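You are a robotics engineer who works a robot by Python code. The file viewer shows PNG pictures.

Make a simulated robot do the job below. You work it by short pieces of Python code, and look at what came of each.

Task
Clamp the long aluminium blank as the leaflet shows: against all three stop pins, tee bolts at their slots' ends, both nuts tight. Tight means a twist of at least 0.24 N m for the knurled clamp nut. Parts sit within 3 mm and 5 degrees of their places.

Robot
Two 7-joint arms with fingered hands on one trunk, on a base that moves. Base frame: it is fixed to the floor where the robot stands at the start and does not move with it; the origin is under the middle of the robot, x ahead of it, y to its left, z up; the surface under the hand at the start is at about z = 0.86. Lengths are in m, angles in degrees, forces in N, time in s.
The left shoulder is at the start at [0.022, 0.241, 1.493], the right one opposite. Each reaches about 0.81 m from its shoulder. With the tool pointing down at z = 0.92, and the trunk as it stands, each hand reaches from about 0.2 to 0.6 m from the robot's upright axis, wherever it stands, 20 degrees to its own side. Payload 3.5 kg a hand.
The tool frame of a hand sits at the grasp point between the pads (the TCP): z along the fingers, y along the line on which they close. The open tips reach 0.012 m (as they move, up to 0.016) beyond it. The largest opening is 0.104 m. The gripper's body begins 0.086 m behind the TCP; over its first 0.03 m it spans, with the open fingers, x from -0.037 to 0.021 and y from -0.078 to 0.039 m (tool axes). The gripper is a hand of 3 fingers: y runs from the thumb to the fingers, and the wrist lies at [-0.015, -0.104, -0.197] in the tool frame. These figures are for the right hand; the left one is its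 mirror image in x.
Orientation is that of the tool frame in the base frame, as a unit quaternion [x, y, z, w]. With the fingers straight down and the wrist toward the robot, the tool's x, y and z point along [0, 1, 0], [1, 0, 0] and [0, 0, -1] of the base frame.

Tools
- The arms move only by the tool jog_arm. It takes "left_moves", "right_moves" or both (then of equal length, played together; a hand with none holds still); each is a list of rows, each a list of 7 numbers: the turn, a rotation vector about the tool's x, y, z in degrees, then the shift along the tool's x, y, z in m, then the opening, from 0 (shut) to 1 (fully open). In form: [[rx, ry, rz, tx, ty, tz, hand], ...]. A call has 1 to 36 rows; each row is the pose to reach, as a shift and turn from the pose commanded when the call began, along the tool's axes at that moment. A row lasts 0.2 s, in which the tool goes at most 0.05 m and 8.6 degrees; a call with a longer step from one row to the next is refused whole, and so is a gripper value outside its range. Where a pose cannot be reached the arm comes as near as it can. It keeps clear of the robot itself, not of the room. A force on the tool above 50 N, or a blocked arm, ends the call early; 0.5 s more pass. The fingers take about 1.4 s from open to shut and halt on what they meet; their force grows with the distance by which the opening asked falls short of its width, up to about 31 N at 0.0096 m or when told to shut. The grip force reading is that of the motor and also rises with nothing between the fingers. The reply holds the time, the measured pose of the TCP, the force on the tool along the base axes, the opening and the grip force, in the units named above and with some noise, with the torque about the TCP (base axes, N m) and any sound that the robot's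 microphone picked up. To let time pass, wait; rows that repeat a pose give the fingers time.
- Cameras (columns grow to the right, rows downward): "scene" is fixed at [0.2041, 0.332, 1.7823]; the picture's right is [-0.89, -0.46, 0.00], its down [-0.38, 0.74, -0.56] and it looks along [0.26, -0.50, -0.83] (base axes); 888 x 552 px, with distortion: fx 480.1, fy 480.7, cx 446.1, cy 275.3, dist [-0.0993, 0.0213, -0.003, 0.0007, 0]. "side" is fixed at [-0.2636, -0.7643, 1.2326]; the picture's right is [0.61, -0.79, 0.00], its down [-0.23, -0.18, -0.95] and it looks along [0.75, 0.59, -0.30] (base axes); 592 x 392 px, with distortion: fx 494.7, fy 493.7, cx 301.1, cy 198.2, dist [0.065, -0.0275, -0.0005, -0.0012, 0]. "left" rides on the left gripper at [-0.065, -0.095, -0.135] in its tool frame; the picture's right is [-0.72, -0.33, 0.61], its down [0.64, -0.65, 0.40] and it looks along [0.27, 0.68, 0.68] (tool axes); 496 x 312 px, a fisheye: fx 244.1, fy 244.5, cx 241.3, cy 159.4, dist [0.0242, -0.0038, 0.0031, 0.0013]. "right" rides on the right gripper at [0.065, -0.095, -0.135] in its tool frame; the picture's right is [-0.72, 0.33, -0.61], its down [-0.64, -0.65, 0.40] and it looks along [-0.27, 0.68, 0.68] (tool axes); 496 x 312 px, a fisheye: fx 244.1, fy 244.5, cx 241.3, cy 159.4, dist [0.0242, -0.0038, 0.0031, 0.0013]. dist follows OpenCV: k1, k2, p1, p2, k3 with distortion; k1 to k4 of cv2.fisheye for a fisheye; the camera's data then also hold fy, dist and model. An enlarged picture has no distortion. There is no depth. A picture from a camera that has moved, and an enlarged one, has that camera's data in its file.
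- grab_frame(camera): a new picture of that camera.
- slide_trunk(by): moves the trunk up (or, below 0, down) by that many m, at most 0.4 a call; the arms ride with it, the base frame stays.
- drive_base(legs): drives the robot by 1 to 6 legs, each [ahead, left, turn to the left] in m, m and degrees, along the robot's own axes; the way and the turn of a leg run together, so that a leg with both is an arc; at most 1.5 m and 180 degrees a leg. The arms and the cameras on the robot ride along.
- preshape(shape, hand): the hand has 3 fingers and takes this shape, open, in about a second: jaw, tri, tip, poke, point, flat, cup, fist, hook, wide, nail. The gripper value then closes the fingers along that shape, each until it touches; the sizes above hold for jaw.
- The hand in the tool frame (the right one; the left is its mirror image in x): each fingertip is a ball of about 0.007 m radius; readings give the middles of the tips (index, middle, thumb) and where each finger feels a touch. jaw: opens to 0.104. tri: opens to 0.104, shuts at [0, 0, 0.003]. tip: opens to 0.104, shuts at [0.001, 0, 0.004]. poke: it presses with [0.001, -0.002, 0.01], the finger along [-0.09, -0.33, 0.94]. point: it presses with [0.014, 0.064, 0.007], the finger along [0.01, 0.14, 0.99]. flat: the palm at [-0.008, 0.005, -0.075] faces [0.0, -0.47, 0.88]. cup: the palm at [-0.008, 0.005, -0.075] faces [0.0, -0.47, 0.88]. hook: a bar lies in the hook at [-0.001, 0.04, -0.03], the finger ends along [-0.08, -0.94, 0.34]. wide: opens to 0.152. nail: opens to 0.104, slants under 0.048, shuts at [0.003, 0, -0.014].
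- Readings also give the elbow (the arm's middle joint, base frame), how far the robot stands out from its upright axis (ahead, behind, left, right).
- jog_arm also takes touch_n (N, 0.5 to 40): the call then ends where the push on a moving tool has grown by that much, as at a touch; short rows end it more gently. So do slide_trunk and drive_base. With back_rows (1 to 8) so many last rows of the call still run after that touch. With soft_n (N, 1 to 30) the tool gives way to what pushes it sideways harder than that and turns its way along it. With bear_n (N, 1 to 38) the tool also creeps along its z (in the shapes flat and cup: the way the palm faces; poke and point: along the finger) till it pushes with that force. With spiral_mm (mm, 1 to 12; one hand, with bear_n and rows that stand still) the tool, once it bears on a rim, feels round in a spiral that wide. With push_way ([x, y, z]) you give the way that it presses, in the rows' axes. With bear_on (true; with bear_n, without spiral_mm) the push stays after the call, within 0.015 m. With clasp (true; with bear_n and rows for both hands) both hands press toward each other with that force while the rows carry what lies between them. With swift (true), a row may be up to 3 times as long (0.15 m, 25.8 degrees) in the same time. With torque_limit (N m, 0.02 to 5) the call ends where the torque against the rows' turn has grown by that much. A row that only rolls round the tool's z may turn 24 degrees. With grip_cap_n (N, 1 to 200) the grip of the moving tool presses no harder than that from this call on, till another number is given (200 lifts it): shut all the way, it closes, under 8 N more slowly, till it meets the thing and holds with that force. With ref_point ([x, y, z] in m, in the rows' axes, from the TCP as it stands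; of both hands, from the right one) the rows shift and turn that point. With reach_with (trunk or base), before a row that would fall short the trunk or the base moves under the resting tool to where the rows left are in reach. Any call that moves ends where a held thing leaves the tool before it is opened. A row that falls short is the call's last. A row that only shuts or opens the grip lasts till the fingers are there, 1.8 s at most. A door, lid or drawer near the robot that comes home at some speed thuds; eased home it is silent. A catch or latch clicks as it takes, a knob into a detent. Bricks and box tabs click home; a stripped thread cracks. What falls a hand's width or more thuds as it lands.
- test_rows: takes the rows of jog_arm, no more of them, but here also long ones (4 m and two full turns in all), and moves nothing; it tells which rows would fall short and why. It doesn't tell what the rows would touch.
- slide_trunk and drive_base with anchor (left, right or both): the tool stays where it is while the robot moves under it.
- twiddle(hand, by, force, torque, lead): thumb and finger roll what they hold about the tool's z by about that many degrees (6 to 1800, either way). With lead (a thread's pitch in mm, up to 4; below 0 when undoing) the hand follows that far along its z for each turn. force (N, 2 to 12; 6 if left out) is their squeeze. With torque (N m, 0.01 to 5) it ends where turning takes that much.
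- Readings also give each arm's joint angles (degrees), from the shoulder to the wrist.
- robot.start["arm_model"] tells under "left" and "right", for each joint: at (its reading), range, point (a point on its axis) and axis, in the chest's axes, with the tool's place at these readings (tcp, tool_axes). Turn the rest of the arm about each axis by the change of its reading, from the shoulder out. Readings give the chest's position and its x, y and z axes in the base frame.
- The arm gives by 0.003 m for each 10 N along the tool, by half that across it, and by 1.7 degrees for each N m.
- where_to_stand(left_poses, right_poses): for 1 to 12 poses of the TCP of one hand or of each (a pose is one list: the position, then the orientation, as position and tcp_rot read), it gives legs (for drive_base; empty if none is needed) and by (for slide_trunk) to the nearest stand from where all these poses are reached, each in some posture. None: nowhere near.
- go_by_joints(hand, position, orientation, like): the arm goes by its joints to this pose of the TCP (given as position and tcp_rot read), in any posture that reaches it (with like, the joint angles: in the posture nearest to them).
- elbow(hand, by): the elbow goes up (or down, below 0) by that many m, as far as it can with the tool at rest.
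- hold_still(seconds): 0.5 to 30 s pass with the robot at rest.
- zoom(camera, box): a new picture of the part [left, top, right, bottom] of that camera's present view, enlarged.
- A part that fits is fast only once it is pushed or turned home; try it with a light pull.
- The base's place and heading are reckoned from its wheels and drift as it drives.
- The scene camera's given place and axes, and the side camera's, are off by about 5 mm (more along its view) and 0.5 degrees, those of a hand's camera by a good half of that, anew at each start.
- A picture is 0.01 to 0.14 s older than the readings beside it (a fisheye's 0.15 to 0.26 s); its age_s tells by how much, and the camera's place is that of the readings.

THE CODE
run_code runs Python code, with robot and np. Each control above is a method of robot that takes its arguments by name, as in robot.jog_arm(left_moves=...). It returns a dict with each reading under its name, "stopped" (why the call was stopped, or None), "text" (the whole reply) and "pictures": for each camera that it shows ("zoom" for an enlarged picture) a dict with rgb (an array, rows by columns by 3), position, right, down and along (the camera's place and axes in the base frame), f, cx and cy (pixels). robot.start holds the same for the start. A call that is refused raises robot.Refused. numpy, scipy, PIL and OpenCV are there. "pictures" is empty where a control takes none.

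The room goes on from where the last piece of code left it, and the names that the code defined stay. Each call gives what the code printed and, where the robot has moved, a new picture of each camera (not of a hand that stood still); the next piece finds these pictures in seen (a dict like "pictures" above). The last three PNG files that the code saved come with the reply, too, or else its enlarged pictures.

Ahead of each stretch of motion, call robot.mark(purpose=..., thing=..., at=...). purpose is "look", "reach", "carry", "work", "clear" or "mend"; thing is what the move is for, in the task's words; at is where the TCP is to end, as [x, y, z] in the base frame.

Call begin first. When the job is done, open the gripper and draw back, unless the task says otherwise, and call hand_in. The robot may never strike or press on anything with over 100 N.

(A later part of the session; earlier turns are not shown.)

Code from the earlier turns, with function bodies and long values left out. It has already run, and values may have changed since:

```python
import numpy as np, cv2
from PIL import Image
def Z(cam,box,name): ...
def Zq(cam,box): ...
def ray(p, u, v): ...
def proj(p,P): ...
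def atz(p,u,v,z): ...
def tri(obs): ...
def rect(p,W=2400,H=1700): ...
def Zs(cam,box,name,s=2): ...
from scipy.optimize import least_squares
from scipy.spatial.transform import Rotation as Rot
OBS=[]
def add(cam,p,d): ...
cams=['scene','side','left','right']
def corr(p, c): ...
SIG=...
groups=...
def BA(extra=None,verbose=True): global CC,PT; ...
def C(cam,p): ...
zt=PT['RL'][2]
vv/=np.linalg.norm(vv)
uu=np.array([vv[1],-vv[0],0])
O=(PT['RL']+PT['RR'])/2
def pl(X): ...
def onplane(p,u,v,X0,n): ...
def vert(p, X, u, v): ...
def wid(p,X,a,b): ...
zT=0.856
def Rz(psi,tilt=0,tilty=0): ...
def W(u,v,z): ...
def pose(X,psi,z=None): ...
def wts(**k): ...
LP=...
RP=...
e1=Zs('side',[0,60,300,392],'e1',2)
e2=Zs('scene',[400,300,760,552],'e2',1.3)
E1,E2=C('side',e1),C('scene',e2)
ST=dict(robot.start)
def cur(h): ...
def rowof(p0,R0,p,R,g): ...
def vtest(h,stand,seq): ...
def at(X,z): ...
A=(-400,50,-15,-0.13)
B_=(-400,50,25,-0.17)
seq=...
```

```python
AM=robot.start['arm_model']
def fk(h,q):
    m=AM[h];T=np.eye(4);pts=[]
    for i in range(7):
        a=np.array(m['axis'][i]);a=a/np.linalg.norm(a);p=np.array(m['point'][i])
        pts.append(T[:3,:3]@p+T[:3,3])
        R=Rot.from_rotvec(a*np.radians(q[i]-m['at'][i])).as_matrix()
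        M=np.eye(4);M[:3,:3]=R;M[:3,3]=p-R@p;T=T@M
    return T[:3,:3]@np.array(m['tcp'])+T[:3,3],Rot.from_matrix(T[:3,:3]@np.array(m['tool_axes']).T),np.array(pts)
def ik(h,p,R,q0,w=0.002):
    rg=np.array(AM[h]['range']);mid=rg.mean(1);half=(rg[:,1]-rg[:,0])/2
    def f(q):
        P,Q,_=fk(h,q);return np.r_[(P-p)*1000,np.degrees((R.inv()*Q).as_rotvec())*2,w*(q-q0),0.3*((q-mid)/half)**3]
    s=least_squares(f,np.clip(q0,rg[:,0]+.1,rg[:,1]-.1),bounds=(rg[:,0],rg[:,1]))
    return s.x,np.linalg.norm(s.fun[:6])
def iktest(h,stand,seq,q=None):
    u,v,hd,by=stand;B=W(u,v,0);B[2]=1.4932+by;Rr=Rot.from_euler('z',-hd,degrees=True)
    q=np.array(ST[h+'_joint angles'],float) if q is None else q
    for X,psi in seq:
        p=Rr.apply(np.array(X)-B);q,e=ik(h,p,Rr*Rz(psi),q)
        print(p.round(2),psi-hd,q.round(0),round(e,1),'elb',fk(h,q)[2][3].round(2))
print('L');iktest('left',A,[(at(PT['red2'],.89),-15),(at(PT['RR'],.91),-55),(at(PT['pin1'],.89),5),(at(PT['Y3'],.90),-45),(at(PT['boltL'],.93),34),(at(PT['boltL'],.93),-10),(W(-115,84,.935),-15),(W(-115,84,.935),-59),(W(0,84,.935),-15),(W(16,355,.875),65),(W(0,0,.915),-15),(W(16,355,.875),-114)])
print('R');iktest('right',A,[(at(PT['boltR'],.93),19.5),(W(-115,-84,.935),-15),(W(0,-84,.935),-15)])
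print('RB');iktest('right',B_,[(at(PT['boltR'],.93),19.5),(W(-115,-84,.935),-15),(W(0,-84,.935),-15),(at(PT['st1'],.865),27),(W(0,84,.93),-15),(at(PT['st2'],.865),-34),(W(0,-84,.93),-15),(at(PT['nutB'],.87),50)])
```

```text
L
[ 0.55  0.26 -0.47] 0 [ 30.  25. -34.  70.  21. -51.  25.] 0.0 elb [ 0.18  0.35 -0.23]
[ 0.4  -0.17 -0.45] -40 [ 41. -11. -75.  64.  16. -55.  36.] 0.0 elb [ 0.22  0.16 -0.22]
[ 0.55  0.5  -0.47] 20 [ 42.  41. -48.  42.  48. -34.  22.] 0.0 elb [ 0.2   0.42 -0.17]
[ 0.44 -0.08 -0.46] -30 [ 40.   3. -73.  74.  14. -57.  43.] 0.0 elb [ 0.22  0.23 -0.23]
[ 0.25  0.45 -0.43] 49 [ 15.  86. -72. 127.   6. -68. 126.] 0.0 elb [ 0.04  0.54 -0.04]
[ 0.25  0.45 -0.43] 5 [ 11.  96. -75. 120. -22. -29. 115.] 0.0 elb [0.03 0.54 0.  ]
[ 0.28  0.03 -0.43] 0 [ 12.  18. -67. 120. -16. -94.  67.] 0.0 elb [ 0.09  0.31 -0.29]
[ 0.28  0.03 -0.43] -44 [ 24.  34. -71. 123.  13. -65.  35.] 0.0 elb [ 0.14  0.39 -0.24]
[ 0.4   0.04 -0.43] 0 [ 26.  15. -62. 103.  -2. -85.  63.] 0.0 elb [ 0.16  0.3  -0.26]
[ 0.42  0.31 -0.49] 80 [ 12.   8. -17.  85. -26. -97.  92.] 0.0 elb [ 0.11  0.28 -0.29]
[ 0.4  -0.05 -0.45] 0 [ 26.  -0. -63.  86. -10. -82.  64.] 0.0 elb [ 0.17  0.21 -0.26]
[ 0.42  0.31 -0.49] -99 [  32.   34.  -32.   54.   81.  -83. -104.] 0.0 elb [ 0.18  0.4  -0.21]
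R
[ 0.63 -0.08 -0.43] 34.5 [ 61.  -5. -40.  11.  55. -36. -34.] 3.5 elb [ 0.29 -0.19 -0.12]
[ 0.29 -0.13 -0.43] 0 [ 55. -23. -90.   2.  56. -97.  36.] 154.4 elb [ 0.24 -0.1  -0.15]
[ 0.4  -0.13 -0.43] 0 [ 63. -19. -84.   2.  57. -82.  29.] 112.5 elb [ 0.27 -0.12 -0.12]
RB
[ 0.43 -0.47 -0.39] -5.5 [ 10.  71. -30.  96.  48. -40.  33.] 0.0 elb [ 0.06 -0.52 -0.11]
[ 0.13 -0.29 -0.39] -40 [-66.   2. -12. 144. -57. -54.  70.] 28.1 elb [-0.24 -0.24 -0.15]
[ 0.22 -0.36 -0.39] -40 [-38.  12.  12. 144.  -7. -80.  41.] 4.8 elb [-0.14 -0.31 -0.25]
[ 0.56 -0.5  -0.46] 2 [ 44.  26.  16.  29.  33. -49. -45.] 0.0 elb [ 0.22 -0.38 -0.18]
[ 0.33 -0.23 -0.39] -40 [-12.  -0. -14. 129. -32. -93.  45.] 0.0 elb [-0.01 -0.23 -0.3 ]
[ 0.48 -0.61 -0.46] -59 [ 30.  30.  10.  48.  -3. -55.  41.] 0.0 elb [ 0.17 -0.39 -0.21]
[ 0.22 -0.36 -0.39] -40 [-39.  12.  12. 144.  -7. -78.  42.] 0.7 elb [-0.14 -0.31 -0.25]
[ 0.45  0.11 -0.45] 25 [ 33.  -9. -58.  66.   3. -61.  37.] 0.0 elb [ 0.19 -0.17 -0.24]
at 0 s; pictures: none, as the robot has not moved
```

```python
from scipy.spatial.transform import Slerp
def densify(wps,blend=0.04):
    # wps: list of (pos,Rot,grip[,blend]); returns dense arrays with rounded corners
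    P=[np.array(w[0],float) for w in wps];n=len(P)
    pts=[];par=[]
    def seg(a,b,s0,s1,m=40):
        for t in np.linspace(0,1,m,endpoint=False): pts.append(a+(b-a)*t);par.append(s0+(s1-s0)*t)
    a=P[0];sa=0
    for i in range(1,n-1):
        l0=np.linalg.norm(P[i]-P[i-1]);l1=np.linalg.norm(P[i+1]-P[i])
        bl=wps[i][3] if len(wps[i])>3 else blend
        b0,b1=(bl if isinstance(bl,tuple) else (bl,bl))
        f0=min(b0/max(l0,1e-9),(1.0 if i==1 else i-sa));f1=min(b1/max(l1,1e-9),(1.0 if i==n-2 else 0.5))
        s=P[i]+(P[i-1]-P[i])*f0;e=P[i]+(P[i+1]-P[i])*f1
        seg(a,s,sa,i-f0)
        for t in np.linspace(0,1,30,endpoint=False):
            pts.append((1-t)**2*s+2*t*(1-t)*P[i]+t*t*e);par.append((1-t)**2*(i-f0)+2*t*(1-t)*i+t*t*(i+f1))
        a=e;sa=i+f1
    seg(a,P[-1],sa,n-1);pts.append(P[-1]);par.append(n-1)
    par=np.clip(par,0,n-1)
    return np.array(pts),np.array(par),Slerp(np.arange(n),Rot.concatenate([w[1] for w in wps])),np.array([w[2] for w in wps],float)
def plan(wps,v=0.04,w=7.0,n=None,blend=0.04,ease=True):
    pts,par,sl,gs=densify(wps,blend);Rs=sl(par)
    ds=np.maximum(np.linalg.norm(np.diff(pts,axis=0),axis=1)/v,np.degrees((Rs[:-1].inv()*Rs[1:]).magnitude())/w)
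    ds=np.maximum(ds,np.abs(np.diff(np.interp(par,np.arange(len(gs)),gs)))/0.14)
    s=np.r_[0,np.cumsum(ds+1e-9)];L=s[-1]
    def prof(N):
        k=np.arange(N);return np.minimum(1,np.minimum((k+1)/3,(N-k)/3.5)) if ease else np.ones(N)
    if n is None:
        n=1
        while prof(n).sum()<L: n+=1
    t=np.cumsum(prof(n));t=t/t[-1]*L
    pp=np.clip(np.interp(t,s,par),0,len(gs)-1)
    return [(np.array([np.interp(ti,s,pts[:,j]) for j in range(3)]),sl(pi),float(np.interp(pi,np.arange(len(gs)),gs))) for ti,pi in zip(t,pp)]
def vtest2(stand,seqs):
    u,v,hd,by=stand;B=W(u,v,0);B[2]=by
    x,y,h0=ST['robot x, y, heading'];Rr=Rot.from_euler('z',h0-hd,degrees=True);kw={}
    for h,seq in seqs.items():
        p0,R0=cur(h)
        wps=[(p0,R0,.5)]+[(Rr.apply(np.array(X)-B)+np.array([x,y,0]),Rr*Rz(psi),.5) for X,psi in seq]
        pl_=plan(wps,n=36,ease=False,blend=0.01)
        kw[h+'_moves']=[rowof(p0,R0,*a) for a in pl_]
    t=robot.test_rows(**kw)['text'];print('   ',[l for l in t.split('\n') if 'fingertips' not in l])
A=(-400,50,-10,-0.15)
print('reds');vtest2(A,{'left':[(at(PT['red2'],.97),-15),(at(PT['red2'],.89),-15),(at(PT['red2'],.97),-15),(at(PT['RR'],.98),-55),(at(PT['RR'],.91),-55),(at(PT['RR'],.98),-55)]})
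print('pins');vtest2(A,{'left':[(at(PT['pin1'],.97),5),(at(PT['pin1'],.89),5),(at(PT['pin1'],.97),5),(at(PT['Y3'],.98),-45),(at(PT['Y3'],.90),-45)]})
for ps in (-15,-40,-60,-105):
    print('boltL',ps);vtest2(A,{'left':[(at(PT['boltL'],.98),ps+49),(at(PT['boltL'],.92),ps+49),(at(PT['boltL'],.98),ps+49),(W(-115,84,.98),ps),(W(-115,84,.935),ps),(W(0,84,.935),ps),(W(0,84,.98),ps)]})
for ps in (-15,0,15,30):
    print('boltR',ps);vtest2(A,{'right':[(at(PT['boltR'],.98),ps+34),(at(PT['boltR'],.92),ps+34),(at(PT['boltR'],1.0),ps+34),(W(-115,-84,1.0),ps),(W(-115,-84,.935),ps),(W(0,-84,.935),ps)],'left':[(W(16,355,.98),0)]})
for ps in (65,-114):
    print('blank',ps);vtest2(A,{'left':[(W(16,355,.97),ps),(W(16,355,.875),ps),(W(16,355,.97),ps),(W(0,0,1.0),-15),(W(0,0,.915),-15)]})
```

```text
reds
    ['every row is in reach']
pins
    ['every row is in reach']
boltL -15
    ['left hand would fall short: row 22, 23, 24, 25, 28, 29, 30, 31, 32 (row 22: joint 4 at its end (1 is at the shoulder); short by 0.034 m and 4.0 degrees; another posture of the arm reaches the last pose; with reach_with the robot looks for a place from which the rows are in reach)']
boltL -40
    ['left hand would fall short: row 22, 23, 24, 25, 26, 29, 30, 31 (row 22: joint 4 at its end (1 is at the shoulder); short by 0.012 m and 1.0 degrees; another posture of the arm reaches the last pose; with reach_with the robot looks for a place from which the rows are in reach)']
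boltL -60
    ['every row is in reach']
boltL -105
    ['every row is in reach']
boltR -15
    ['right hand would fall short: row 29, 30 (row 29: joint 4 at its end (1 is at the shoulder); short by 0.006 m and 1.0 degrees; another posture of the arm reaches the last pose; with reach_with the robot looks for a place from which the rows are in reach)']
boltR 0
    ['right hand would fall short: row 29, 30 (row 29: joint 4 at its end (1 is at the shoulder); short by 0.008 m and 1.0 degrees; another posture of the arm reaches the last pose; with reach_with the robot looks for a place from which the rows are in reach)']
boltR 15
    ['right hand would fall short: row 15, 30 (row 15: the arm is stretched; short by 0.026 m and 0.0 degrees; another posture of the arm reaches the last pose; with reach_with the robot looks for a place from which the rows are in reach)']
boltR 30
    ['right hand would fall short: row 14, 15, 16, 17, 18, 30 (row 14: the arm is stretched; short by 0.011 m and 2.0 degrees; another posture of the arm reaches the last pose; with reach_with the robot looks for a place from which the rows are in reach)']
blank 65
    ['every row is in reach']
blank -114
    ['every row is in reach']
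at 0 s; pictures: scene, side
```

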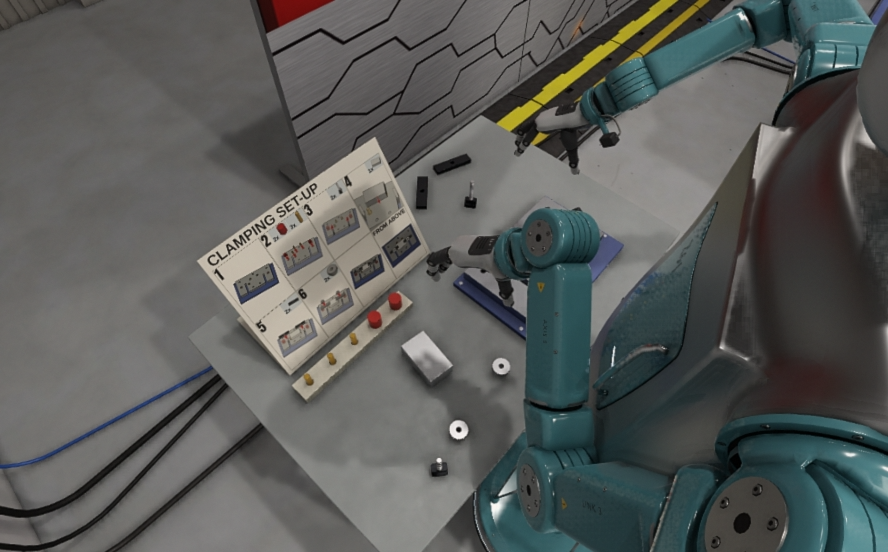

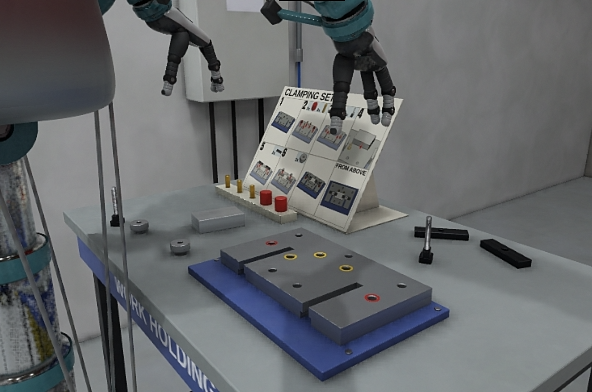

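```python
def upd(r,show=True):
    global ST
    ST={**ST,**{k:v for k,v in r.items() if k!='pictures'}}
    if show: print(r['text'])
    return r
robot.mark(purpose='reach',thing='red heel post',at=[0.538,-0.081,0.895])
r=upd(robot.drive_base(legs=[[-0.05,-0.193,-10]]),False);print(r['stopped'],r['robot x, y, heading'])
if not r['stopped']:
    r=upd(robot.slide_trunk(by=-0.15))
```

```text
None [-0.063, -0.1861, -9.9]
clock: 5.2
left_position: [0.266, -0.2861, 1.0082]
left_tcp_rot: [0.766, 0.643, 0.0, 0.0]
left_contact_force: [0.1, 0.2, -0.4]
left_moment: [0.0, -0.03, -0.01]
left_grip_width: 0.1037
left_grip_force: 0.1
left_shape: jaw
left_fingertips: [[-0.0062, 0.058, 0.0029], [0.0115, 0.0597, 0.0042], [-0.0005, -0.0588, 0.002]]
left_joint angles: [24.5, -1.5, -61.9, 114.9, -14.7, -108.4, 56.3]
left_elbow: [0.1276, -0.0116, 1.0698]
right_position: [0.2097, -0.6309, 0.9775]
right_tcp_rot: [0.766, 0.643, 0.0, 0.0]
right_contact_force: [0.4, 0.1, 0.1]
right_moment: [-0.03, 0.0, 0.0]
right_grip_width: 0.1036
right_grip_force: 0.1
right_shape: jaw
right_fingertips: [[0.0064, 0.0579, 0.0033], [-0.0111, 0.0587, 0.0041], [0.0003, -0.0587, 0.0017]]
right_joint angles: [-7.2, 91.5, -30.1, 126.2, 22.2, -37.2, 73.3]
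right_elbow: [-0.1017, -0.7317, 1.3335]
trunk travel left (down, up): [-0.437, 0.317]
robot x, y, heading: [-0.0631, -0.1863, -9.9]
stands out: [0.425, 0.24, 0.302, 0.607]
chest position: [-0.0514, -0.1884, 1.3432]
chest axes: [[0.9838, -0.174, -0.0438], [0.1742, 0.9847, 0.0], [0.0431, -0.0076, 0.999]]
at 5 s; pictures: scene, right, left, side
```

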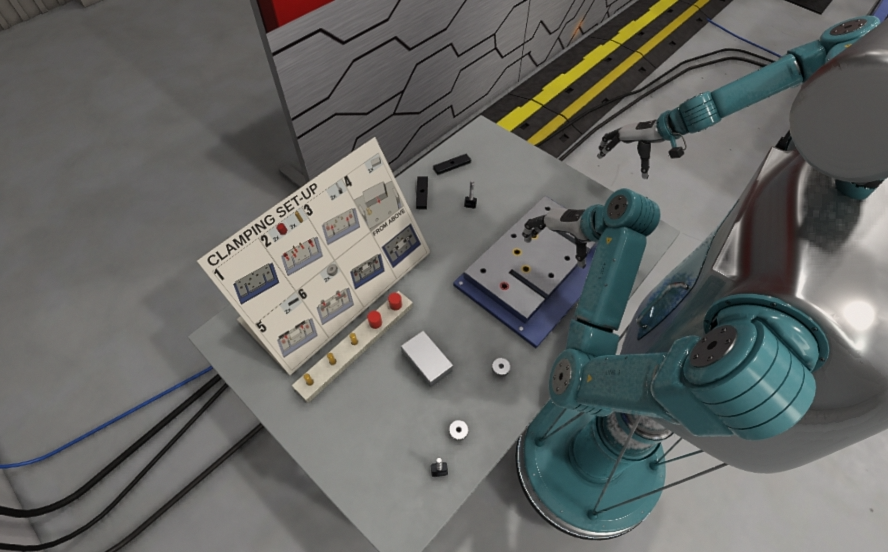

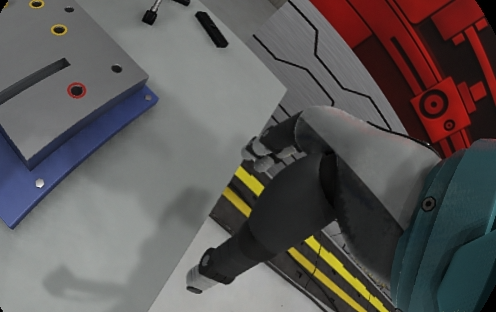

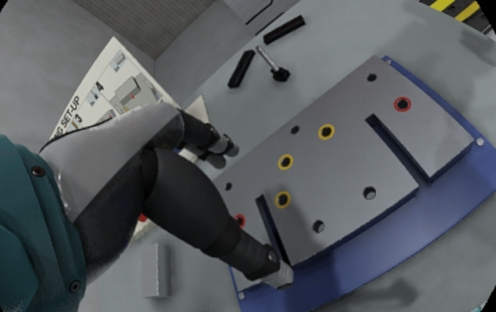

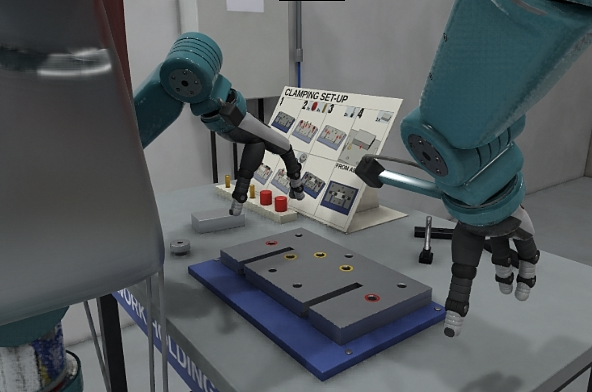

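```python
STANCE=1
DO={0:np.zeros(3),1:np.zeros(3)}   # odometry error: true = Rz(a)*(read-piv)+piv+(dx,dy)
PIV={0:np.zeros(3),1:np.array([-0.063,-0.186,0])}
def o2w(X,d=None,s=None):
    s=STANCE if s is None else s;d=DO[s] if d is None else d
    return Rot.from_euler('z',d[2]).apply(np.array(X)-PIV[s])+PIV[s]+np.r_[d[:2],0]
def w2o(X):
    d=DO[STANCE];return Rot.from_euler('z',-d[2]).apply(np.array(X)-PIV[STANCE]-np.r_[d[:2],0])+PIV[STANCE]
def camw(cam,p,c=None,d=None,e=None):
    q=corr(p,(CC[cam] if c is None else c)+(0 if e is None else e))
    if cam in('left','right'):
        s=p.get('stance',0);d=DO[s] if d is None else d
        ca,sa=np.cos(d[2]),np.sin(d[2]);M=np.array([[ca,-sa,0],[sa,ca,0],[0,0,1]])
        q['position']=M@(q['position']-PIV[s])+PIV[s]+np.r_[d[:2],0]
        for k in('right','down','along'): q[k]=M@q[k]
    return q
SIZE={'scene':(888,552),'side':(592,392),'left':(496,312),'right':(496,312)}
FR={}
def frame(cam):
    key=(cam,ST['clock'])
    if key not in FR:
        p=robot.grab_frame(camera=cam)['pictures'][cam];p['stance']=STANCE;FR[key]=p
    return FR[key]
def look(cam,X,size=0.04):
    p=camw(cam,frame(cam));X=np.array(X,float)
    u,v=proj(p,X)[0];d=np.linalg.norm(X-p['position']);h=max(size/d*p['f']/2,8)
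    Wd,H=SIZE[cam]
    if not(-h/2<u<Wd+h/2 and -h/2<v<H+h/2): return None
    box=[max(0,u-h),max(0,v-h),min(Wd,u+h),min(H,v+h)]
    try: z=Zq(cam,[int(round(b)) for b in box])
    except Exception as ex: print('zoom',cam,ex);return None
    z['stance']=STANCE;z['shot']=(cam,ST['clock']);z['cam']=cam
    return z
def rectz(q,X,half=0.016,res=0.0001):
    n=int(2*half/res);g=(np.arange(n)-(n-1)/2)*res
    A_,B_=np.meshgrid(g,g)
    P=np.array(X)+(-A_.reshape(-1,1))*vv+(-B_.reshape(-1,1))*uu
    uv=proj(q,P).astype(np.float32).reshape(n,n,2)
    return cv2.remap(q['rgb'],uv[...,0],uv[...,1],cv2.INTER_LINEAR),lambda a,b:np.array(X)-(a-(n-1)/2)*res*vv-(b-(n-1)/2)*res*uu
def fitc(pts,r0=None,tol=3):
    rng=np.random.default_rng(0);best=(0,None)
    for _ in range(300):
        s=pts[rng.choice(len(pts),3,replace=False)]
        try: a=np.linalg.solve(np.c_[2*s,np.ones(3)],(s**2).sum(1))
        except: continue
        r=np.sqrt(a[2]+a[0]**2+a[1]**2)
        if r0 and abs(r/r0-1)>0.1: continue
        m=np.abs(np.linalg.norm(pts-a[:2],axis=1)-r)<tol
        if m.sum()>best[0]: best=(m.sum(),m)
    if best[1] is None: return None
    s=pts[best[1]];a=np.linalg.lstsq(np.c_[2*s,np.ones(len(s))],(s**2).sum(1),rcond=None)[0]
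    r=np.sqrt(a[2]+a[0]**2+a[1]**2)
    cov=len(set((np.degrees(np.arctan2(*(s-a[:2]).T))//10).astype(int)))/36
    return a[:2],r,cov
def ring(cam,n,addobs=True):
    z=look(cam,PT[n],0.045)
    if z is None: return None
    q=camw(cam,z);im,back=rectz(q,PT[n],0.02)
    f=cv2.GaussianBlur(im,(0,0),1.5).astype(float)
    sc=(f[...,0]-f[...,1]) if n[0]=='R' else (f[...,0]+f[...,1])/2-f[...,2]
    if sc.max()<35: return None
    m=(sc>(np.percentile(sc[sc>sc.max()*0.4],50)+np.median(sc))/2).astype(np.uint8)
    cs_=cv2.findContours(m,cv2.RETR_EXTERNAL,cv2.CHAIN_APPROX_NONE)[0]
    pts=np.concatenate([c[:,0] for c in cs_]).astype(float)
    o=fitc(pts,104)
    if o is None or o[2]<0.55: return None
    X=back(*o[0]);print(cam,n,'off',(pl(X)-pl(PT[n])).round(2)[:2],'r',round(o[1]/10,2),'cov',round(o[2],2))
    if addobs: add(cam,z,{n:tuple(proj(q,X)[0])})
    return X
def BA(verbose=False):
    global CC,PT
    names=sorted({o[2] for o in OBS});idx={n:i for i,n in enumerate(names)}
    sts=[s for s in DO if s>0]
    keys=[];ko=[]
    for cam,p,n,u,v in OBS:
        k=(cam,p.get('shot',(cam,0))[1] if cam in('left','right') else 0)
        if k not in [a[0] for a in keys]: keys.append((k,p))
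        ko.append([a[0] for a in keys].index(k))
    ko=np.array(ko);io=np.array([idx[o[2]] for o in OBS])
    xy=np.array([[(o[3]-o[1]['cx'])/o[1]['f'],(o[4]-o[1]['cy'])/o[1]['f']] for o in OBS]);fs=np.array([o[1]['f'] for o in OBS])
    hk=[i for i,(k,p) in enumerate(keys) if k[0] in('left','right')]
    n1=24;n2=n1+3*len(sts);n3=n2+6*len(hk)
    x0=np.r_[np.concatenate([CC[c] for c in cams]),np.concatenate([DO[s] for s in sts]),np.zeros(6*len(hk)),np.concatenate([PT[n] for n in names])]
    se=np.r_[[0.0004]*3,[np.radians(0.08)]*3]
    def f(x):
        Cm={c:x[6*i:6*i+6] for i,c in enumerate(cams)};D={0:np.zeros(3),**{s:x[n1+3*i:n1+3*i+3] for i,s in enumerate(sts)}}
        E=x[n2:n3].reshape(-1,6);P=x[n3:].reshape(-1,3)
        qs=[camw(k[0],p,Cm[k[0]],D[p.get('stance',0)],E[hk.index(i)] if i in hk else None) for i,(k,p) in enumerate(keys)]
        Rs=np.array([[q['right'],q['down'],q['along']] for q in qs]);ps=np.array([q['position'] for q in qs])
        c=np.einsum('nij,nj->ni',Rs[ko],P[io]-ps[ko])
        r=[((c[:,:2]/c[:,2:]-xy)/np.hypot(1/fs,0.0002/c[:,2])[:,None]).ravel()]
        r+=[Cm[c_]/SIG[c_] for c_ in cams]+[D[s]/[.02,.02,.03] for s in sts]+[(E/se).ravel()]
        for g in groups:
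            z=P[[idx[n] for n in g],2];r.append((z-z.mean())/0.0002)
        for n,z,sg in ZFIX: r.append([(P[idx[n],2]-z)/sg])
        return np.concatenate(r)
    s=least_squares(f,x0,x_scale=0.001,loss='soft_l1',f_scale=2,max_nfev=25)
    CC={c:s.x[6*i:6*i+6] for i,c in enumerate(cams)}
    for i,k in enumerate(sts): DO[k]=s.x[n1+3*i:n1+3*i+3]
    for n,i in idx.items(): PT[n]=s.x[n3+3*i:n3+3*i+3]
    setframe()
    for c in cams: print(c,(CC[c][:3]*1000).round(1),np.degrees(CC[c][3:]).round(2))
    print('odo',{k:((DO[k][:2]*1000).round(1),round(np.degrees(DO[k][2]),2)) for k in sts},'O',O,'yaw',round(YAW,2))
    r=s.fun[:2*len(OBS)].reshape(-1,2)
    print('rms',np.sqrt((r**2).mean()).round(2),[(OBS[i][0],OBS[i][2],r[i].round(1)) for i in np.where(np.abs(r).max(1)>2.5)[0]])
    E=s.x[n2:n3].reshape(-1,6);print('shot errs',[(keys[k][0],(E[j,:3]*1000).round(1),np.degrees(E[j,3:]).round(2)) for j,k in enumerate(hk)][-3:])
    if verbose:
        for n in names: print(n,PT[n],pl(PT[n]).round(1))
ZFIX=[]
def setframe():
    global vv,uu,O,zt,YAW
    vv=PT['RL']-PT['RR'];vv[2]=0;vv/=np.linalg.norm(vv);uu=np.array([vv[1],-vv[0],0]);O=(PT['RL']+PT['RR'])/2;zt=O[2];YAW=np.degrees(np.arctan2(uu[1],uu[0]))
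for cam in cams:
    for n in('RL','RR','Y1','Y2','Y3'): ring(cam,n)
import time;t=time.time();BA();print(time.time()-t)
```

```text
scene RL off [0.17 0.1 ] r 10.46 cov 1.0
scene Y1 off [0.19 0.25] r 10.47 cov 1.0
scene Y2 off [0.21 0.24] r 10.45 cov 1.0
side RL off [0.17 0.14] r 10.54 cov 1.0
side RR off [-0.03 -0.11] r 10.53 cov 1.0
side Y1 off [0.1  0.06] r 10.57 cov 1.0
side Y2 off [0.12 0.02] r 10.53 cov 1.0
side Y3 off [ 0.06 -0.02] r 10.52 cov 1.0
left RL off [ 1.43 -0.47] r 10.5 cov 0.58
left RR off [ 1.3  -1.55] r 10.49 cov 1.0
left Y1 off [ 1.41 -0.85] r 10.54 cov 1.0
left Y2 off [ 1.54 -0.91] r 10.51 cov 1.0
left Y3 off [ 1.44 -1.27] r 10.51 cov 1.0
right RR off [-0.75 -1.22] r 10.47 cov 1.0
right Y1 off [-1.04 -2.19] r 10.46 cov 1.0
right Y2 off [-1.26 -2.15] r 10.41 cov 1.0
right Y3 off [-1.11 -1.69] r 10.43 cov 1.0
scene [-1.8  1.2 -0.4] [-0.53  0.34  0.03]
side [-0.8 -0.3  1.5] [-0.05 -0.02  0.13]
left [ 2.   0.6 -0.6] [-0.19 -0.15 -0.07]
right [ 0.7 -1.5 -0. ] [-0.05  0.01  0.14]
odo {1: (array([0.3, 1.4]), np.float64(0.02))} O [ 0.3129 -0.3426  0.8962] yaw -14.81
rms 0.49 []
shot errs [(('left', 0), array([-0. , -0.1, -0.1]), array([ 0.01, -0.04, -0.02])), (('left', 5.2), array([0.1, 0.2, 0. ]), array([-0.03,  0.02,  0.01])), (('right', 5.2), array([ 0.2, -0.1, -0. ]), array([0.02, 0.01, 0.05]))]
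1.2501025199890137
at 5 s; pictures: 083_zoom.png, 084_zoom.png, 085_zoom.png
```

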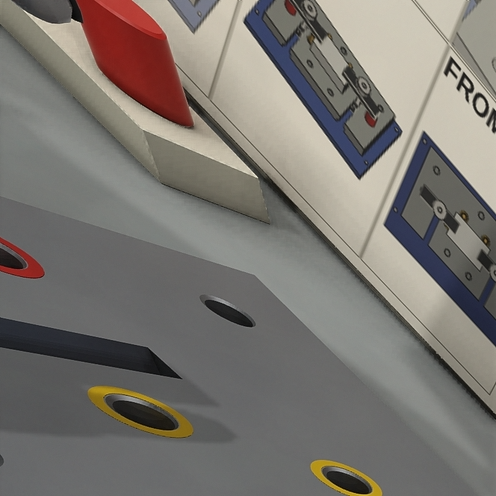

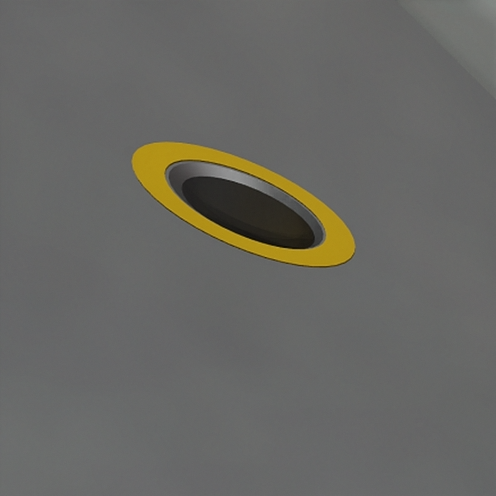

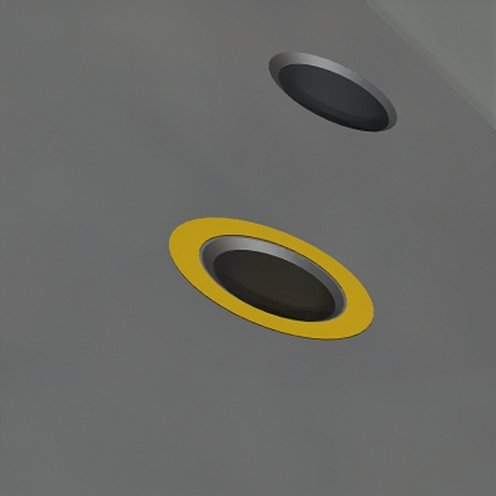

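```python
def quiet(): Image.fromarray(np.zeros((8,8,3),np.uint8)).save('q.png')
def curw(h):
    p,R=cur(h);return o2w(p),Rot.from_euler('z',DO[STANCE][2])*R
G={'left':1.0,'right':1.0}
def brief(r,hs):
    print('t',r['clock'],'stopped:',r['stopped'])
    for h in hs:
        p,R=curw(h);M=R.as_matrix()
        print(h,'pl',pl(p)[:2].round(1),'z',round(p[2],4),'psi',round(np.degrees(np.arctan2(M[1,1],M[0,1])),1),'zaxis',np.degrees(M[:2,2]).round(2),'F',r[h+'_contact_force'],'M',r[h+'_moment'],'w',r[h+'_grip_width'],'gf',r[h+'_grip_force'])
        print('   q',r[h+'_joint angles'],'tips',r[h+'_fingertips'])
    known=('clock','left_position','left_tcp','left_contact_force:','left_moment','left_grip','left_shape','left_fingertips','left_joint','left_elbow','right_position','right_tcp','right_contact_force:','right_moment','right_grip','right_shape','right_fingertips','right_joint','right_elbow','trunk travel','robot x','stands out','chest','at ')
    for l in r['text'].split('\n'):
        if l and not l.startswith(known): print('   *',l)
def mkrows(h,wps,**k):
    p0,R0=curw(h)
    pl_=plan([(p0,R0,G[h])]+list(wps),**k)
    return [rowof(p0,R0,*a) for a in pl_]
def jog(h,rows,test=False,**kw):
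    if test:
        t=robot.test_rows(**{h+'_moves':rows})['text']
        if 'every row is in reach' not in t: raise RuntimeError(t)
    r=upd(robot.jog_arm(**{h+'_moves':rows},**kw),False);G[h]=rows[-1][6];brief(r,[h]);return r
def mv(h,wps,v=0.04,w=7.0,n=None,blend=0.04,ease=True,test=True,**kw):
    rows=mkrows(h,wps,v=v,w=w,n=n,blend=blend,ease=ease);print('rows',len(rows))
    return jog(h,rows,test,**kw)
def tcp_for(X,R,off): return np.array(X)-R.apply(off)
def tile(items,name='t',S=500):
    ims=[];zs=[]
    for it in items:
        cam,X,size=it[:3];z=look(cam,X,size)
        if z is None: ims.append(np.zeros((S,S,3),np.uint8));zs.append(None);continue
        q=camw(cam,z)
        # re-aim a virtual pinhole straight at X, upright
        a=np.array(X)-q['position'];d=np.linalg.norm(a);a/=d;rt=np.cross(a,[0,0,1.]);rt/=np.linalg.norm(rt);dn=np.cross(a,rt)
        vq=dict(position=q['position'],right=rt,down=dn,along=a,f=S*d/size,cx=(S-1)/2,cy=(S-1)/2)
        K=lambda c:np.array([[c['f'],0,c['cx']],[0,c['f'],c['cy']],[0,0,1]]);Rm=lambda c:np.array([c['right'],c['down'],c['along']])
        Hm=K(vq)@Rm(vq)@Rm(q).T@np.linalg.inv(K(q))
        im=cv2.warpPerspective(z['rgb'],Hm,(S,S),flags=cv2.INTER_CUBIC)
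        im=(255*(im/255.)**GAM).astype(np.uint8)
        vq['rgb']=im.copy();vq['z']=z;vq['Hi']=np.linalg.inv(Hm);vq['cam']=cam
        for poly in (it[3] if len(it)>3 else []):
            uv=proj(vq,poly)
            if len(uv)==1: cv2.drawMarker(im,tuple(uv[0].round().astype(int).tolist()),(0,255,0),cv2.MARKER_CROSS,9,1)
            else:
                for a_ in uv: cv2.circle(im,tuple((a_*16).round().astype(int).tolist()),12,(0,255,255),-1,cv2.LINE_AA,4)
        ims.append(im);zs.append(vq)
    Image.fromarray(np.hstack(ims)).save(name+'.png');return zs
GAM=0.75
def circ(X,r,n=36,R=None):
    a=np.linspace(0,2*np.pi,n,endpoint=False);c=np.c_[np.cos(a),np.sin(a),0*a]*r
    return np.array(X)+(c if R is None else R.apply(c))
def tips(h):
    p,R=curw(h);return p+R.apply(np.array(ST[h+'_fingertips']))
def obs(vq,n,u,v):
    a=vq['Hi']@[u,v,1];add(vq['cam'],vq['z'],{n:(a[0]/a[2],a[1]/a[2])})
OFFL=np.array([0.002,0,0])
R=Rz(-25);g=tcp_for(at(PT['red2'],0.894),R,OFFL)
robot.mark(purpose='reach',thing='red heel post',at=w2o(g).tolist())
r=mv('left',[(at(g,0.985),R,0.5,(0.12,0.045)),(at(g,0.928),R,0.5)])
X=PT['red2'];ov=[circ(X,0.013)]+[[t] for t in tips('left')]
zs=tile([(c,X+[0,0,0.008],0.11,ov) for c in('left','side','scene')])
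```

```text
rows 12
t 8.2 stopped: None
left pl [150.7 307.5] z 0.9282 psi -24.9 zaxis [-0.06  0.1 ] F [-0.3, 1.5, -0.3] M [-0.03, 0.03, -0.01] w 0.0513 gf 0.1
   q [37.6, 23.9, -35.4, 76.1, 30.2, -58.8, 11.7] tips [[-0.0057, 0.0331, 0.0048], [0.0111, 0.0328, 0.0035], [-0.0003, -0.034, 0.0028]]
   * left joints allow a turn about the tool's z of: [60.0, -100.0]
at 8 s; pictures: scene, left, side, t.png
```

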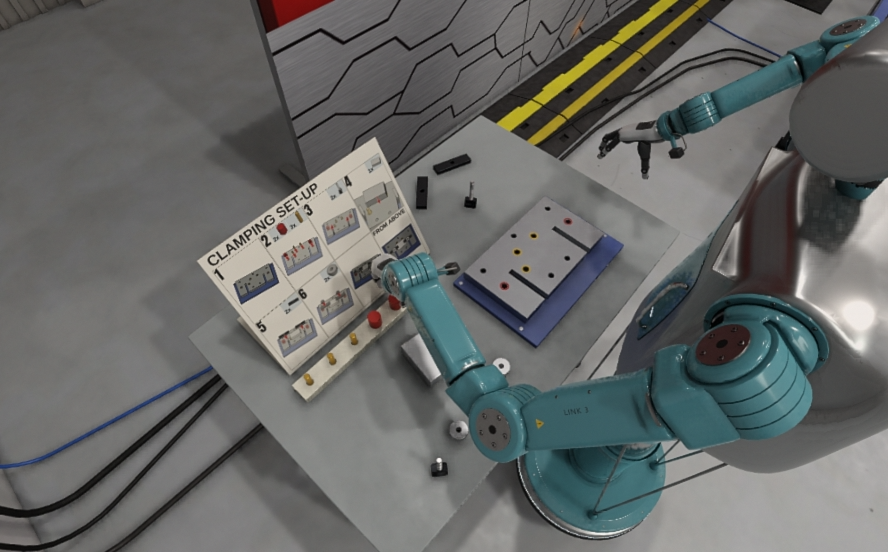

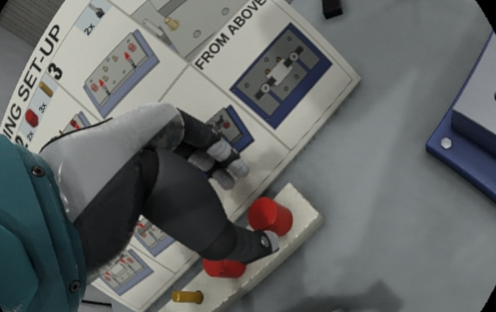

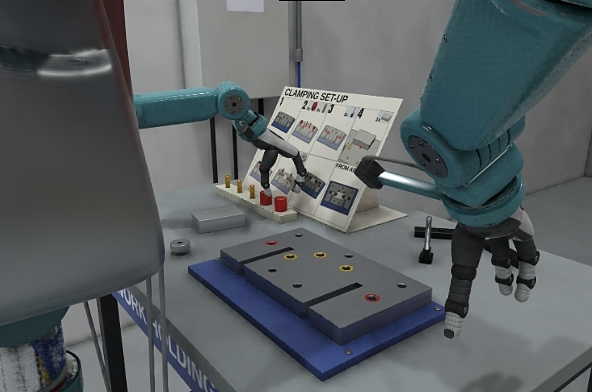

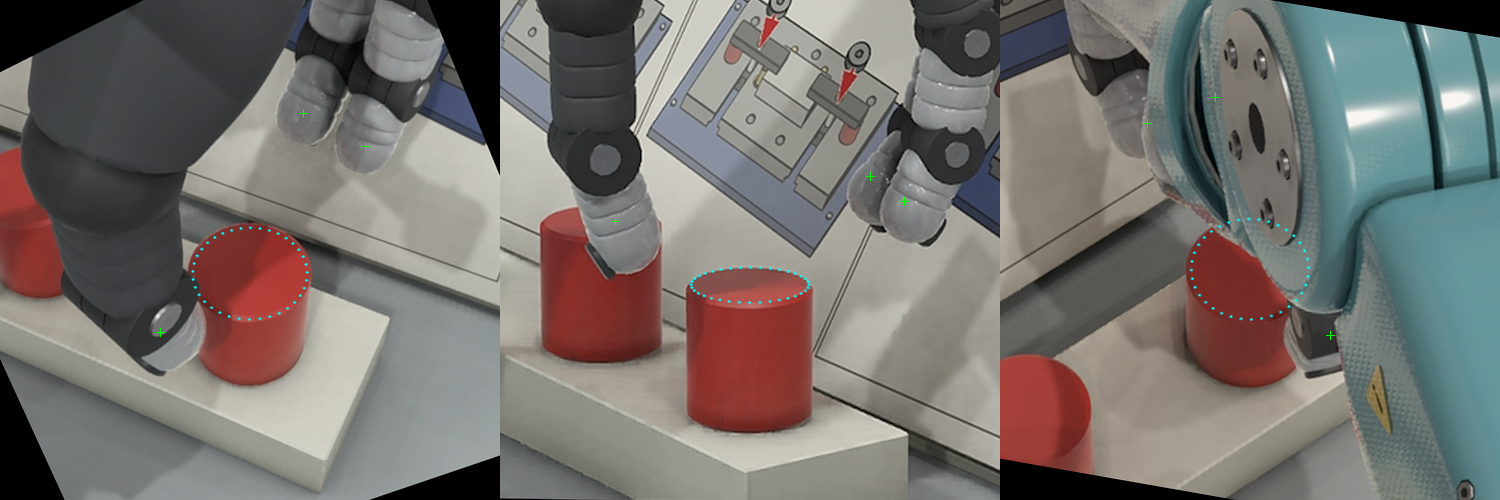

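```python
def ball(cam,X,r):
    q=camw(cam,frame(cam));a=X-q['position'];a/=np.linalg.norm(a)
    Rr,_=Rot.align_vectors([a],[[0,0,1]]);return circ(X,r,24,Rr)
T=tips('left')
za=tile([(c,T[i],0.04,[ball(c,T[j],0.007) for j in range(3)]+[[t] for t in T]) for c,i in(('side',0),('side',2),('left',0))],'ta')
T2=tips('right')
zb=tile([(c,T2[i],0.045,[ball(c,T2[j],0.007) for j in range(3)]+[[t] for t in T2]) for c,i in(('side',0),('side',2),('right',0))],'tb')
zc=tile([(c,T2[i],0.045,[ball(c,T2[j],0.007) for j in range(3)]+[[t] for t in T2]) for c,i in(('scene',0),('scene',2),('right',2))],'tc')
```

```text
at 8 s; pictures: ta.png, tb.png, tc.png
```

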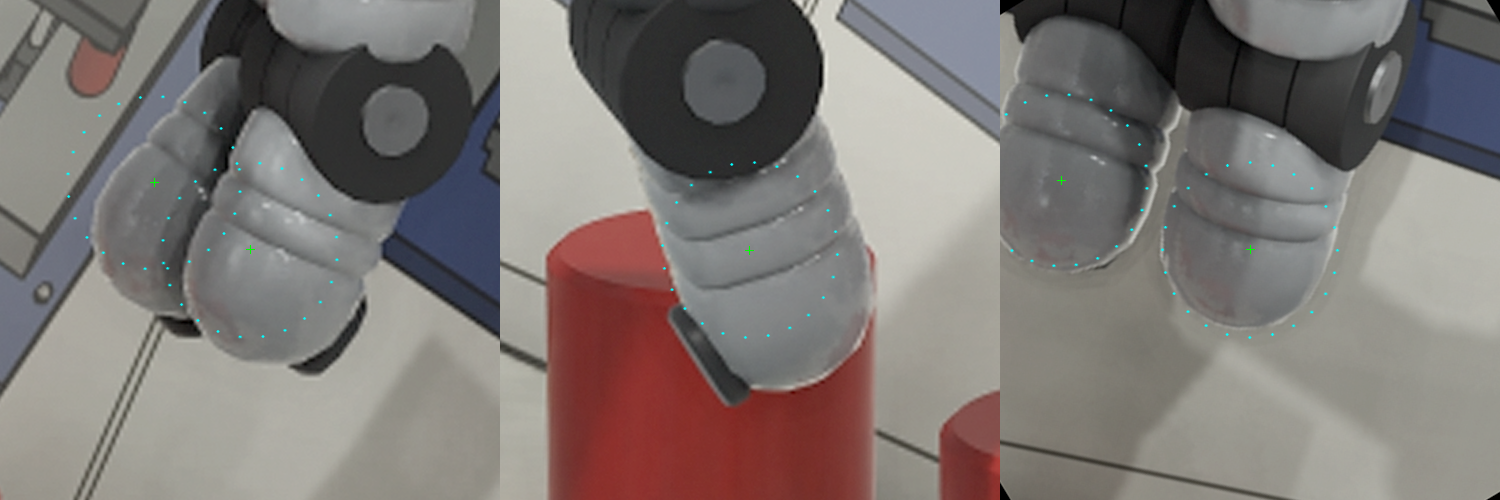

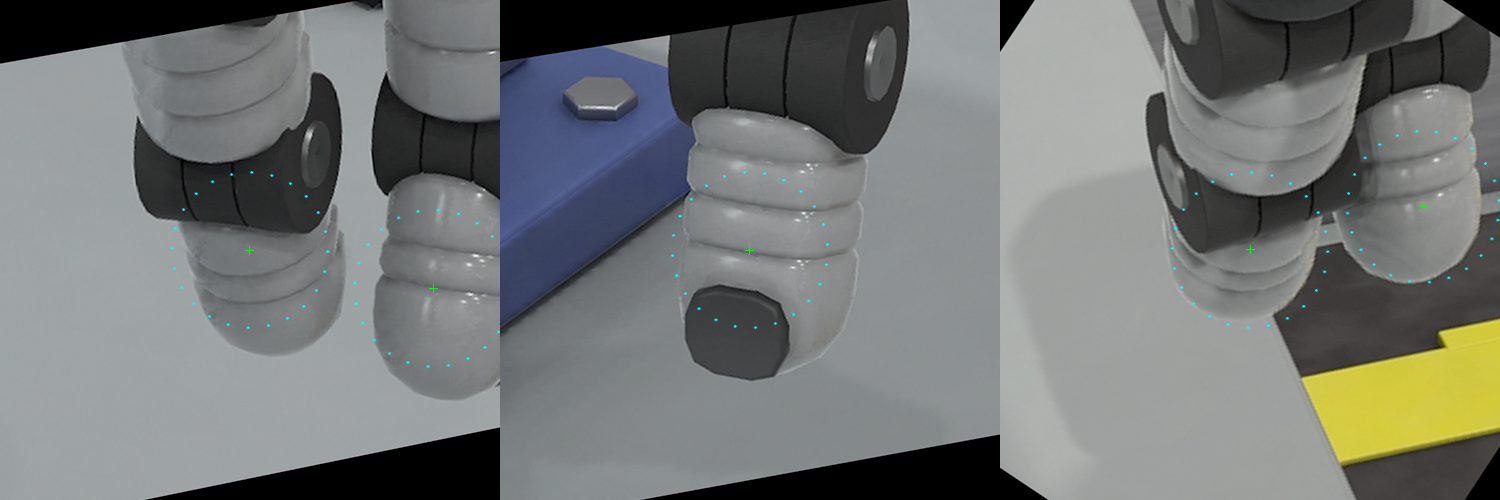

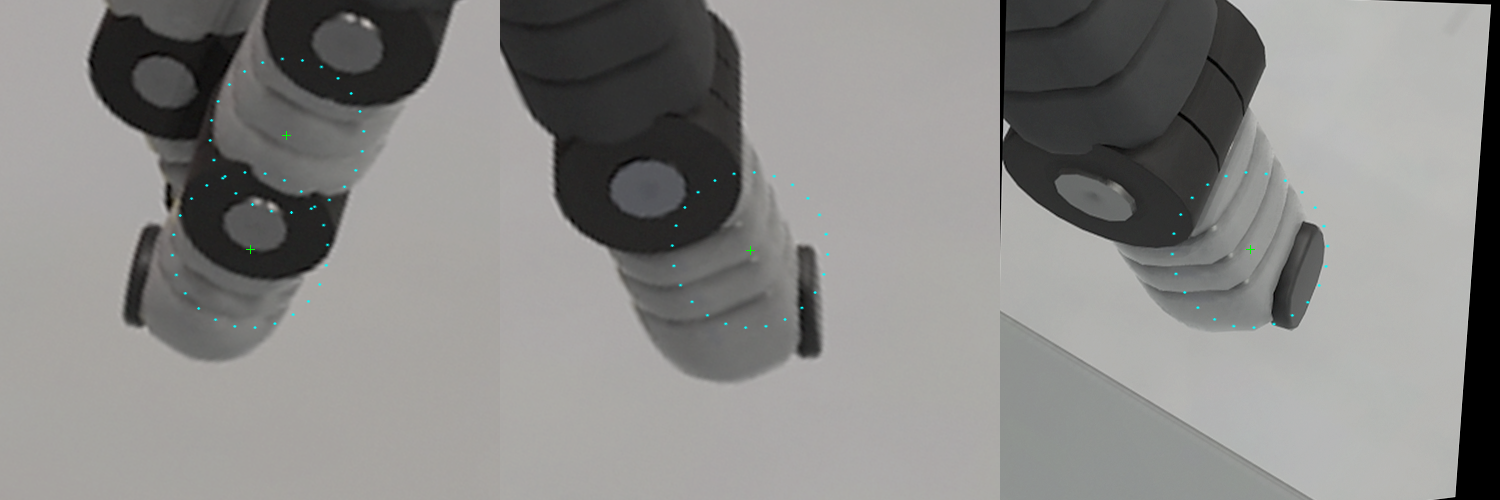

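```python
KNOWN=[]
def tipobs(h,i,lst,sg=0.0007):
    n=f'tip{h}{i}_{ST["clock"]}';p,R=cur(h);X=p+R.apply(np.array(ST[h+'_fingertips'][i]))
    KNOWN.append((n,X,STANCE,sg));PT[n]=o2w(X)
    for vq,u,v in lst: obs(vq,n,u,v)
tipobs('left',0,[(za[0],273,274),(za[2],246,243)])
tipobs('left',1,[(za[0],180,230),(za[2],68,187)])
tipobs('left',2,[(za[1],278,295)],0.0015)
tipobs('right',0,[(zb[0],272,280),(zb[2],245,245),(zc[0],217,287)])
tipobs('right',1,[(zb[0],452,321),(zb[2],408,208)])
tipobs('right',2,[(zb[1],272,283),(zc[1],222,298)],0.0015)
obs(zs[0],'red2',250,271);obs(zs[0],'rkRF',324,458);obs(zs[0],'rkRB',390,316)
import inspect
def BA(verbose=False):
    global CC,PT
    names=sorted({o[2] for o in OBS});idx={n:i for i,n in enumerate(names)}
    sts=[s for s in DO if s>0]
    keys=[];ko=[]
    for cam,p,n,u,v in OBS:
        k=(cam,p.get('shot',(cam,0))[1] if cam in('left','right') else 0)
        if k not in [a[0] for a in keys]: keys.append((k,p))
        ko.append([a[0] for a in keys].index(k))
    ko=np.array(ko);io=np.array([idx[o[2]] for o in OBS])
    xy=np.array([[(o[3]-o[1]['cx'])/o[1]['f'],(o[4]-o[1]['cy'])/o[1]['f']] for o in OBS]);fs=np.array([o[1]['f'] for o in OBS])
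    hk=[i for i,(k,p) in enumerate(keys) if k[0] in('left','right')]
    n1=24;n2=n1+3*len(sts);n3=n2+6*len(hk)
    x0=np.r_[np.concatenate([CC[c] for c in cams]),np.concatenate([DO[s] for s in sts]),np.zeros(6*len(hk)),np.concatenate([PT[n] for n in names])]
    se=np.r_[[0.0004]*3,[np.radians(0.08)]*3]
    def f(x):
        Cm={c:x[6*i:6*i+6] for i,c in enumerate(cams)};D={0:np.zeros(3),**{s:x[n1+3*i:n1+3*i+3] for i,s in enumerate(sts)}}
        E=x[n2:n3].reshape(-1,6);P=x[n3:].reshape(-1,3)
        qs=[camw(k[0],p,Cm[k[0]],D[p.get('stance',0)],E[hk.index(i)] if i in hk else None) for i,(k,p) in enumerate(keys)]
        Rs=np.array([[q['right'],q['down'],q['along']] for q in qs]);ps=np.array([q['position'] for q in qs])
        c=np.einsum('nij,nj->ni',Rs[ko],P[io]-ps[ko])
        r=[((c[:,:2]/c[:,2:]-xy)/np.hypot(1/fs,0.0002/c[:,2])[:,None]).ravel()]
        r+=[Cm[c_]/SIG[c_] for c_ in cams]+[D[s]/[.02,.02,.03] for s in sts]+[(E/se).ravel()]
        for g in groups:
            z=P[[idx[n] for n in g],2];r.append((z-z.mean())/0.0002)
        for n,z,sg in ZFIX: r.append([(P[idx[n],2]-z)/sg])
        for n,X,s_,sg in KNOWN: r.append((P[idx[n]]-o2w(X,D[s_],s_))/sg)
        return np.concatenate(r)
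    s=least_squares(f,x0,x_scale=0.001,loss='soft_l1',f_scale=2,max_nfev=25)
    CC={c:s.x[6*i:6*i+6] for i,c in enumerate(cams)}
    for i,k in enumerate(sts): DO[k]=s.x[n1+3*i:n1+3*i+3]
    for n,i in idx.items(): PT[n]=s.x[n3+3*i:n3+3*i+3]
    setframe()
    for c in cams: print(c,(CC[c][:3]*1000).round(1),np.degrees(CC[c][3:]).round(2))
    print('odo',{k:((DO[k][:2]*1000).round(1),round(float(np.degrees(DO[k][2])),2)) for k in sts},'O',O,'yaw',round(YAW,2))
    r=s.fun[:2*len(OBS)].reshape(-1,2)
    print('rms',np.sqrt((r**2).mean()).round(2),[(OBS[i][0],OBS[i][2],r[i].round(1)) for i in np.where(np.abs(r).max(1)>2.5)[0]])
    E=s.x[n2:n3].reshape(-1,6);print('shot errs',[(keys[k][0],(E[j,:3]*1000).round(1),np.degrees(E[j,3:]).round(2)) for j,k in enumerate(hk)][-3:])
    if verbose:
        print([(n,((PT[n]-o2w(X,None,s_))*1000).round(1)) for n,X,s_,sg in KNOWN])
        for n in verbose: print(n,PT[n],pl(PT[n]).round(1))
for n in('RL','RR','Y1','Y2','Y3'): ring('scene',n)
BA(['red2','red1','pin3','pin1','RL','Y2','rkRF','st1'])
quiet()
```

```text
scene RL off [ 0.01 -0.04] r 10.44 cov 1.0
scene RR off [-0.08  0.48] r 10.43 cov 1.0
scene Y1 off [0. 0.] r 10.44 cov 1.0
scene Y2 off [0.03 0.03] r 10.44 cov 1.0
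scene Y3 off [-0.02  0.13] r 10.43 cov 1.0
scene [-3.  -0.6 -2.9] [-0.57  0.56 -0.07]
side [-2.2 -3.2  0.6] [-0.04 -0.05  0.12]
left [ 1.3  0.2 -5.1] [-0.25 -0.16 -0.03]
right [ 1.4 -0.9 -3.9] [-0.02 -0.02  0.18]
odo {1: (array([0.1, 1.1]), 0.04)} O [ 0.3099 -0.3424  0.9005] yaw -14.83
rms 0.51 [('left', 'red2', array([0.3, 2.8]))]
shot errs [(('right', 5.2), array([ 0.3, -0.3, -0. ]), array([0.06, 0.03, 0.09])), (('left', 8.2), array([ 0.4, -0.1, -0.2]), array([-0.  ,  0.07, -0.  ])), (('right', 8.2), array([-0.3,  0.2, -0. ]), array([-0.03, -0.04, -0.  ]))]
[('tipleft0_8.2', array([0.1, 0.2, 1. ])), ('tipleft1_8.2', array([ 0.1, -0.2, -0.6])), ('tipleft2_8.2', array([ 0.1, -0.3, -0.4])), ('tipright0_8.2', array([ 0.1, -0.3, -0.2])), ('tipright1_8.2', array([ 0.3,  0.1, -0.6])), ('tipright2_8.2', array([-0.1, -0.2, -0.7]))]
red2 [ 0.5341 -0.0813  0.9101] [149.9 309.8   9.6]
red1 [ 0.5498 -0.0236  0.9102] [150.3 369.6   9.7]
pin3 [0.5651 0.0349 0.9112] [150.1 430.1  10.7]
pin1 [0.5959 0.1508 0.9111] [150.2 550.   10.7]
RL [ 0.3416 -0.2226  0.9005] [  0.  123.9  -0. ]
Y2 [ 0.3522 -0.3206  0.9005] [35.3 31.9 -0. ]
rkRF [ 0.5059 -0.104   0.8796] [128.4 280.6 -20.9]
st1 [ 0.6491 -0.4074  0.8744] [344.5  24.  -26.1]
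at 8 s; pictures: q.png
```

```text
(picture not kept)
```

```python
for c in('left','right'): SIG[c]=np.r_[.0025,.0025,.005,[np.radians(.3)]*3]
BA(['red2','RR'])
def grab(h,wps,gval=0.0,cap=15,v=0.02,**kw):
    rows=mkrows(h,wps,v=v);rows.append(rows[-1][:6]+[gval]);print('rows',len(rows))
    return jog(h,rows,False,grip_cap_n=cap,**kw)
R=Rz(-25);g=tcp_for(at(PT['red2'],0.899),R,OFFL)
r=grab('left',[(g,R,0.42)])
X=PT['red2'];ov=[circ(X,0.013)]+[[t] for t in tips('left')]
zs=tile([(c,X-[0,0,0.012],0.07,ov) for c in('left','side')])
```

```text
scene [-2.7 -0.5 -3.5] [-0.57  0.55 -0.07]
side [-2.4 -3.4 -0.1] [-0.05 -0.05  0.12]
left [ 1.4  0.2 -5.6] [-0.26 -0.18 -0.02]
right [ 1.5 -0.9 -4.4] [-0.04 -0.02  0.18]
odo {1: (array([-0.1,  1. ]), 0.04)} O [ 0.3096 -0.3425  0.9006] yaw -14.83
rms 0.5 [('left', 'red2', array([0.3, 2.8]))]
shot errs [(('right', 5.2), array([ 0.3, -0.3,  0. ]), array([0.05, 0.04, 0.08])), (('left', 8.2), array([ 0.3, -0.1, -0.1]), array([ 0.  ,  0.06, -0.  ])), (('right', 8.2), array([-0.3,  0.2, -0. ]), array([-0.03, -0.05, -0.  ]))]
[('tipleft0_8.2', array([0. , 0.3, 1.1])), ('tipleft1_8.2', array([ 0. , -0.1, -0.5])), ('tipleft2_8.2', array([ 0.1, -0.2, -0.3])), ('tipright0_8.2', array([-0. , -0.4, -0. ])), ('tipright1_8.2', array([ 0.2,  0. , -0.5])), ('tipright2_8.2', array([-0.3, -0.2, -0.5]))]
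red2 [ 0.5339 -0.0813  0.9102] [150.  309.9   9.6]
RR [ 0.2778 -0.4623  0.9006] [   0. -124.    0.]
rows 5
t 11.1 stopped: None
left pl [148.5 310. ] z 0.8985 psi -25.3 zaxis [0.04 0.16] F [-0.2, -0.3, 0.8] M [0.01, -0.01, -0.02] w 0.0183 gf 15.2
   q [36.2, 22.8, -36.0, 71.6, 30.0, -53.7, 9.7] tips [[-0.005, 0.0163, 0.0039], [0.0102, 0.0157, 0.0046], [-0.0006, -0.0188, 0.0032]]
   * left_touch: [[-0.0032, 0.0119, 0.0042], [0.0082, 0.0109, 0.0044], [-0.0007, -0.0144, 0.0029]]
   * left joints allow a turn about the tool's z of: [50.0, -90.0]
at 11 s; pictures: scene, left, side, t.png
```

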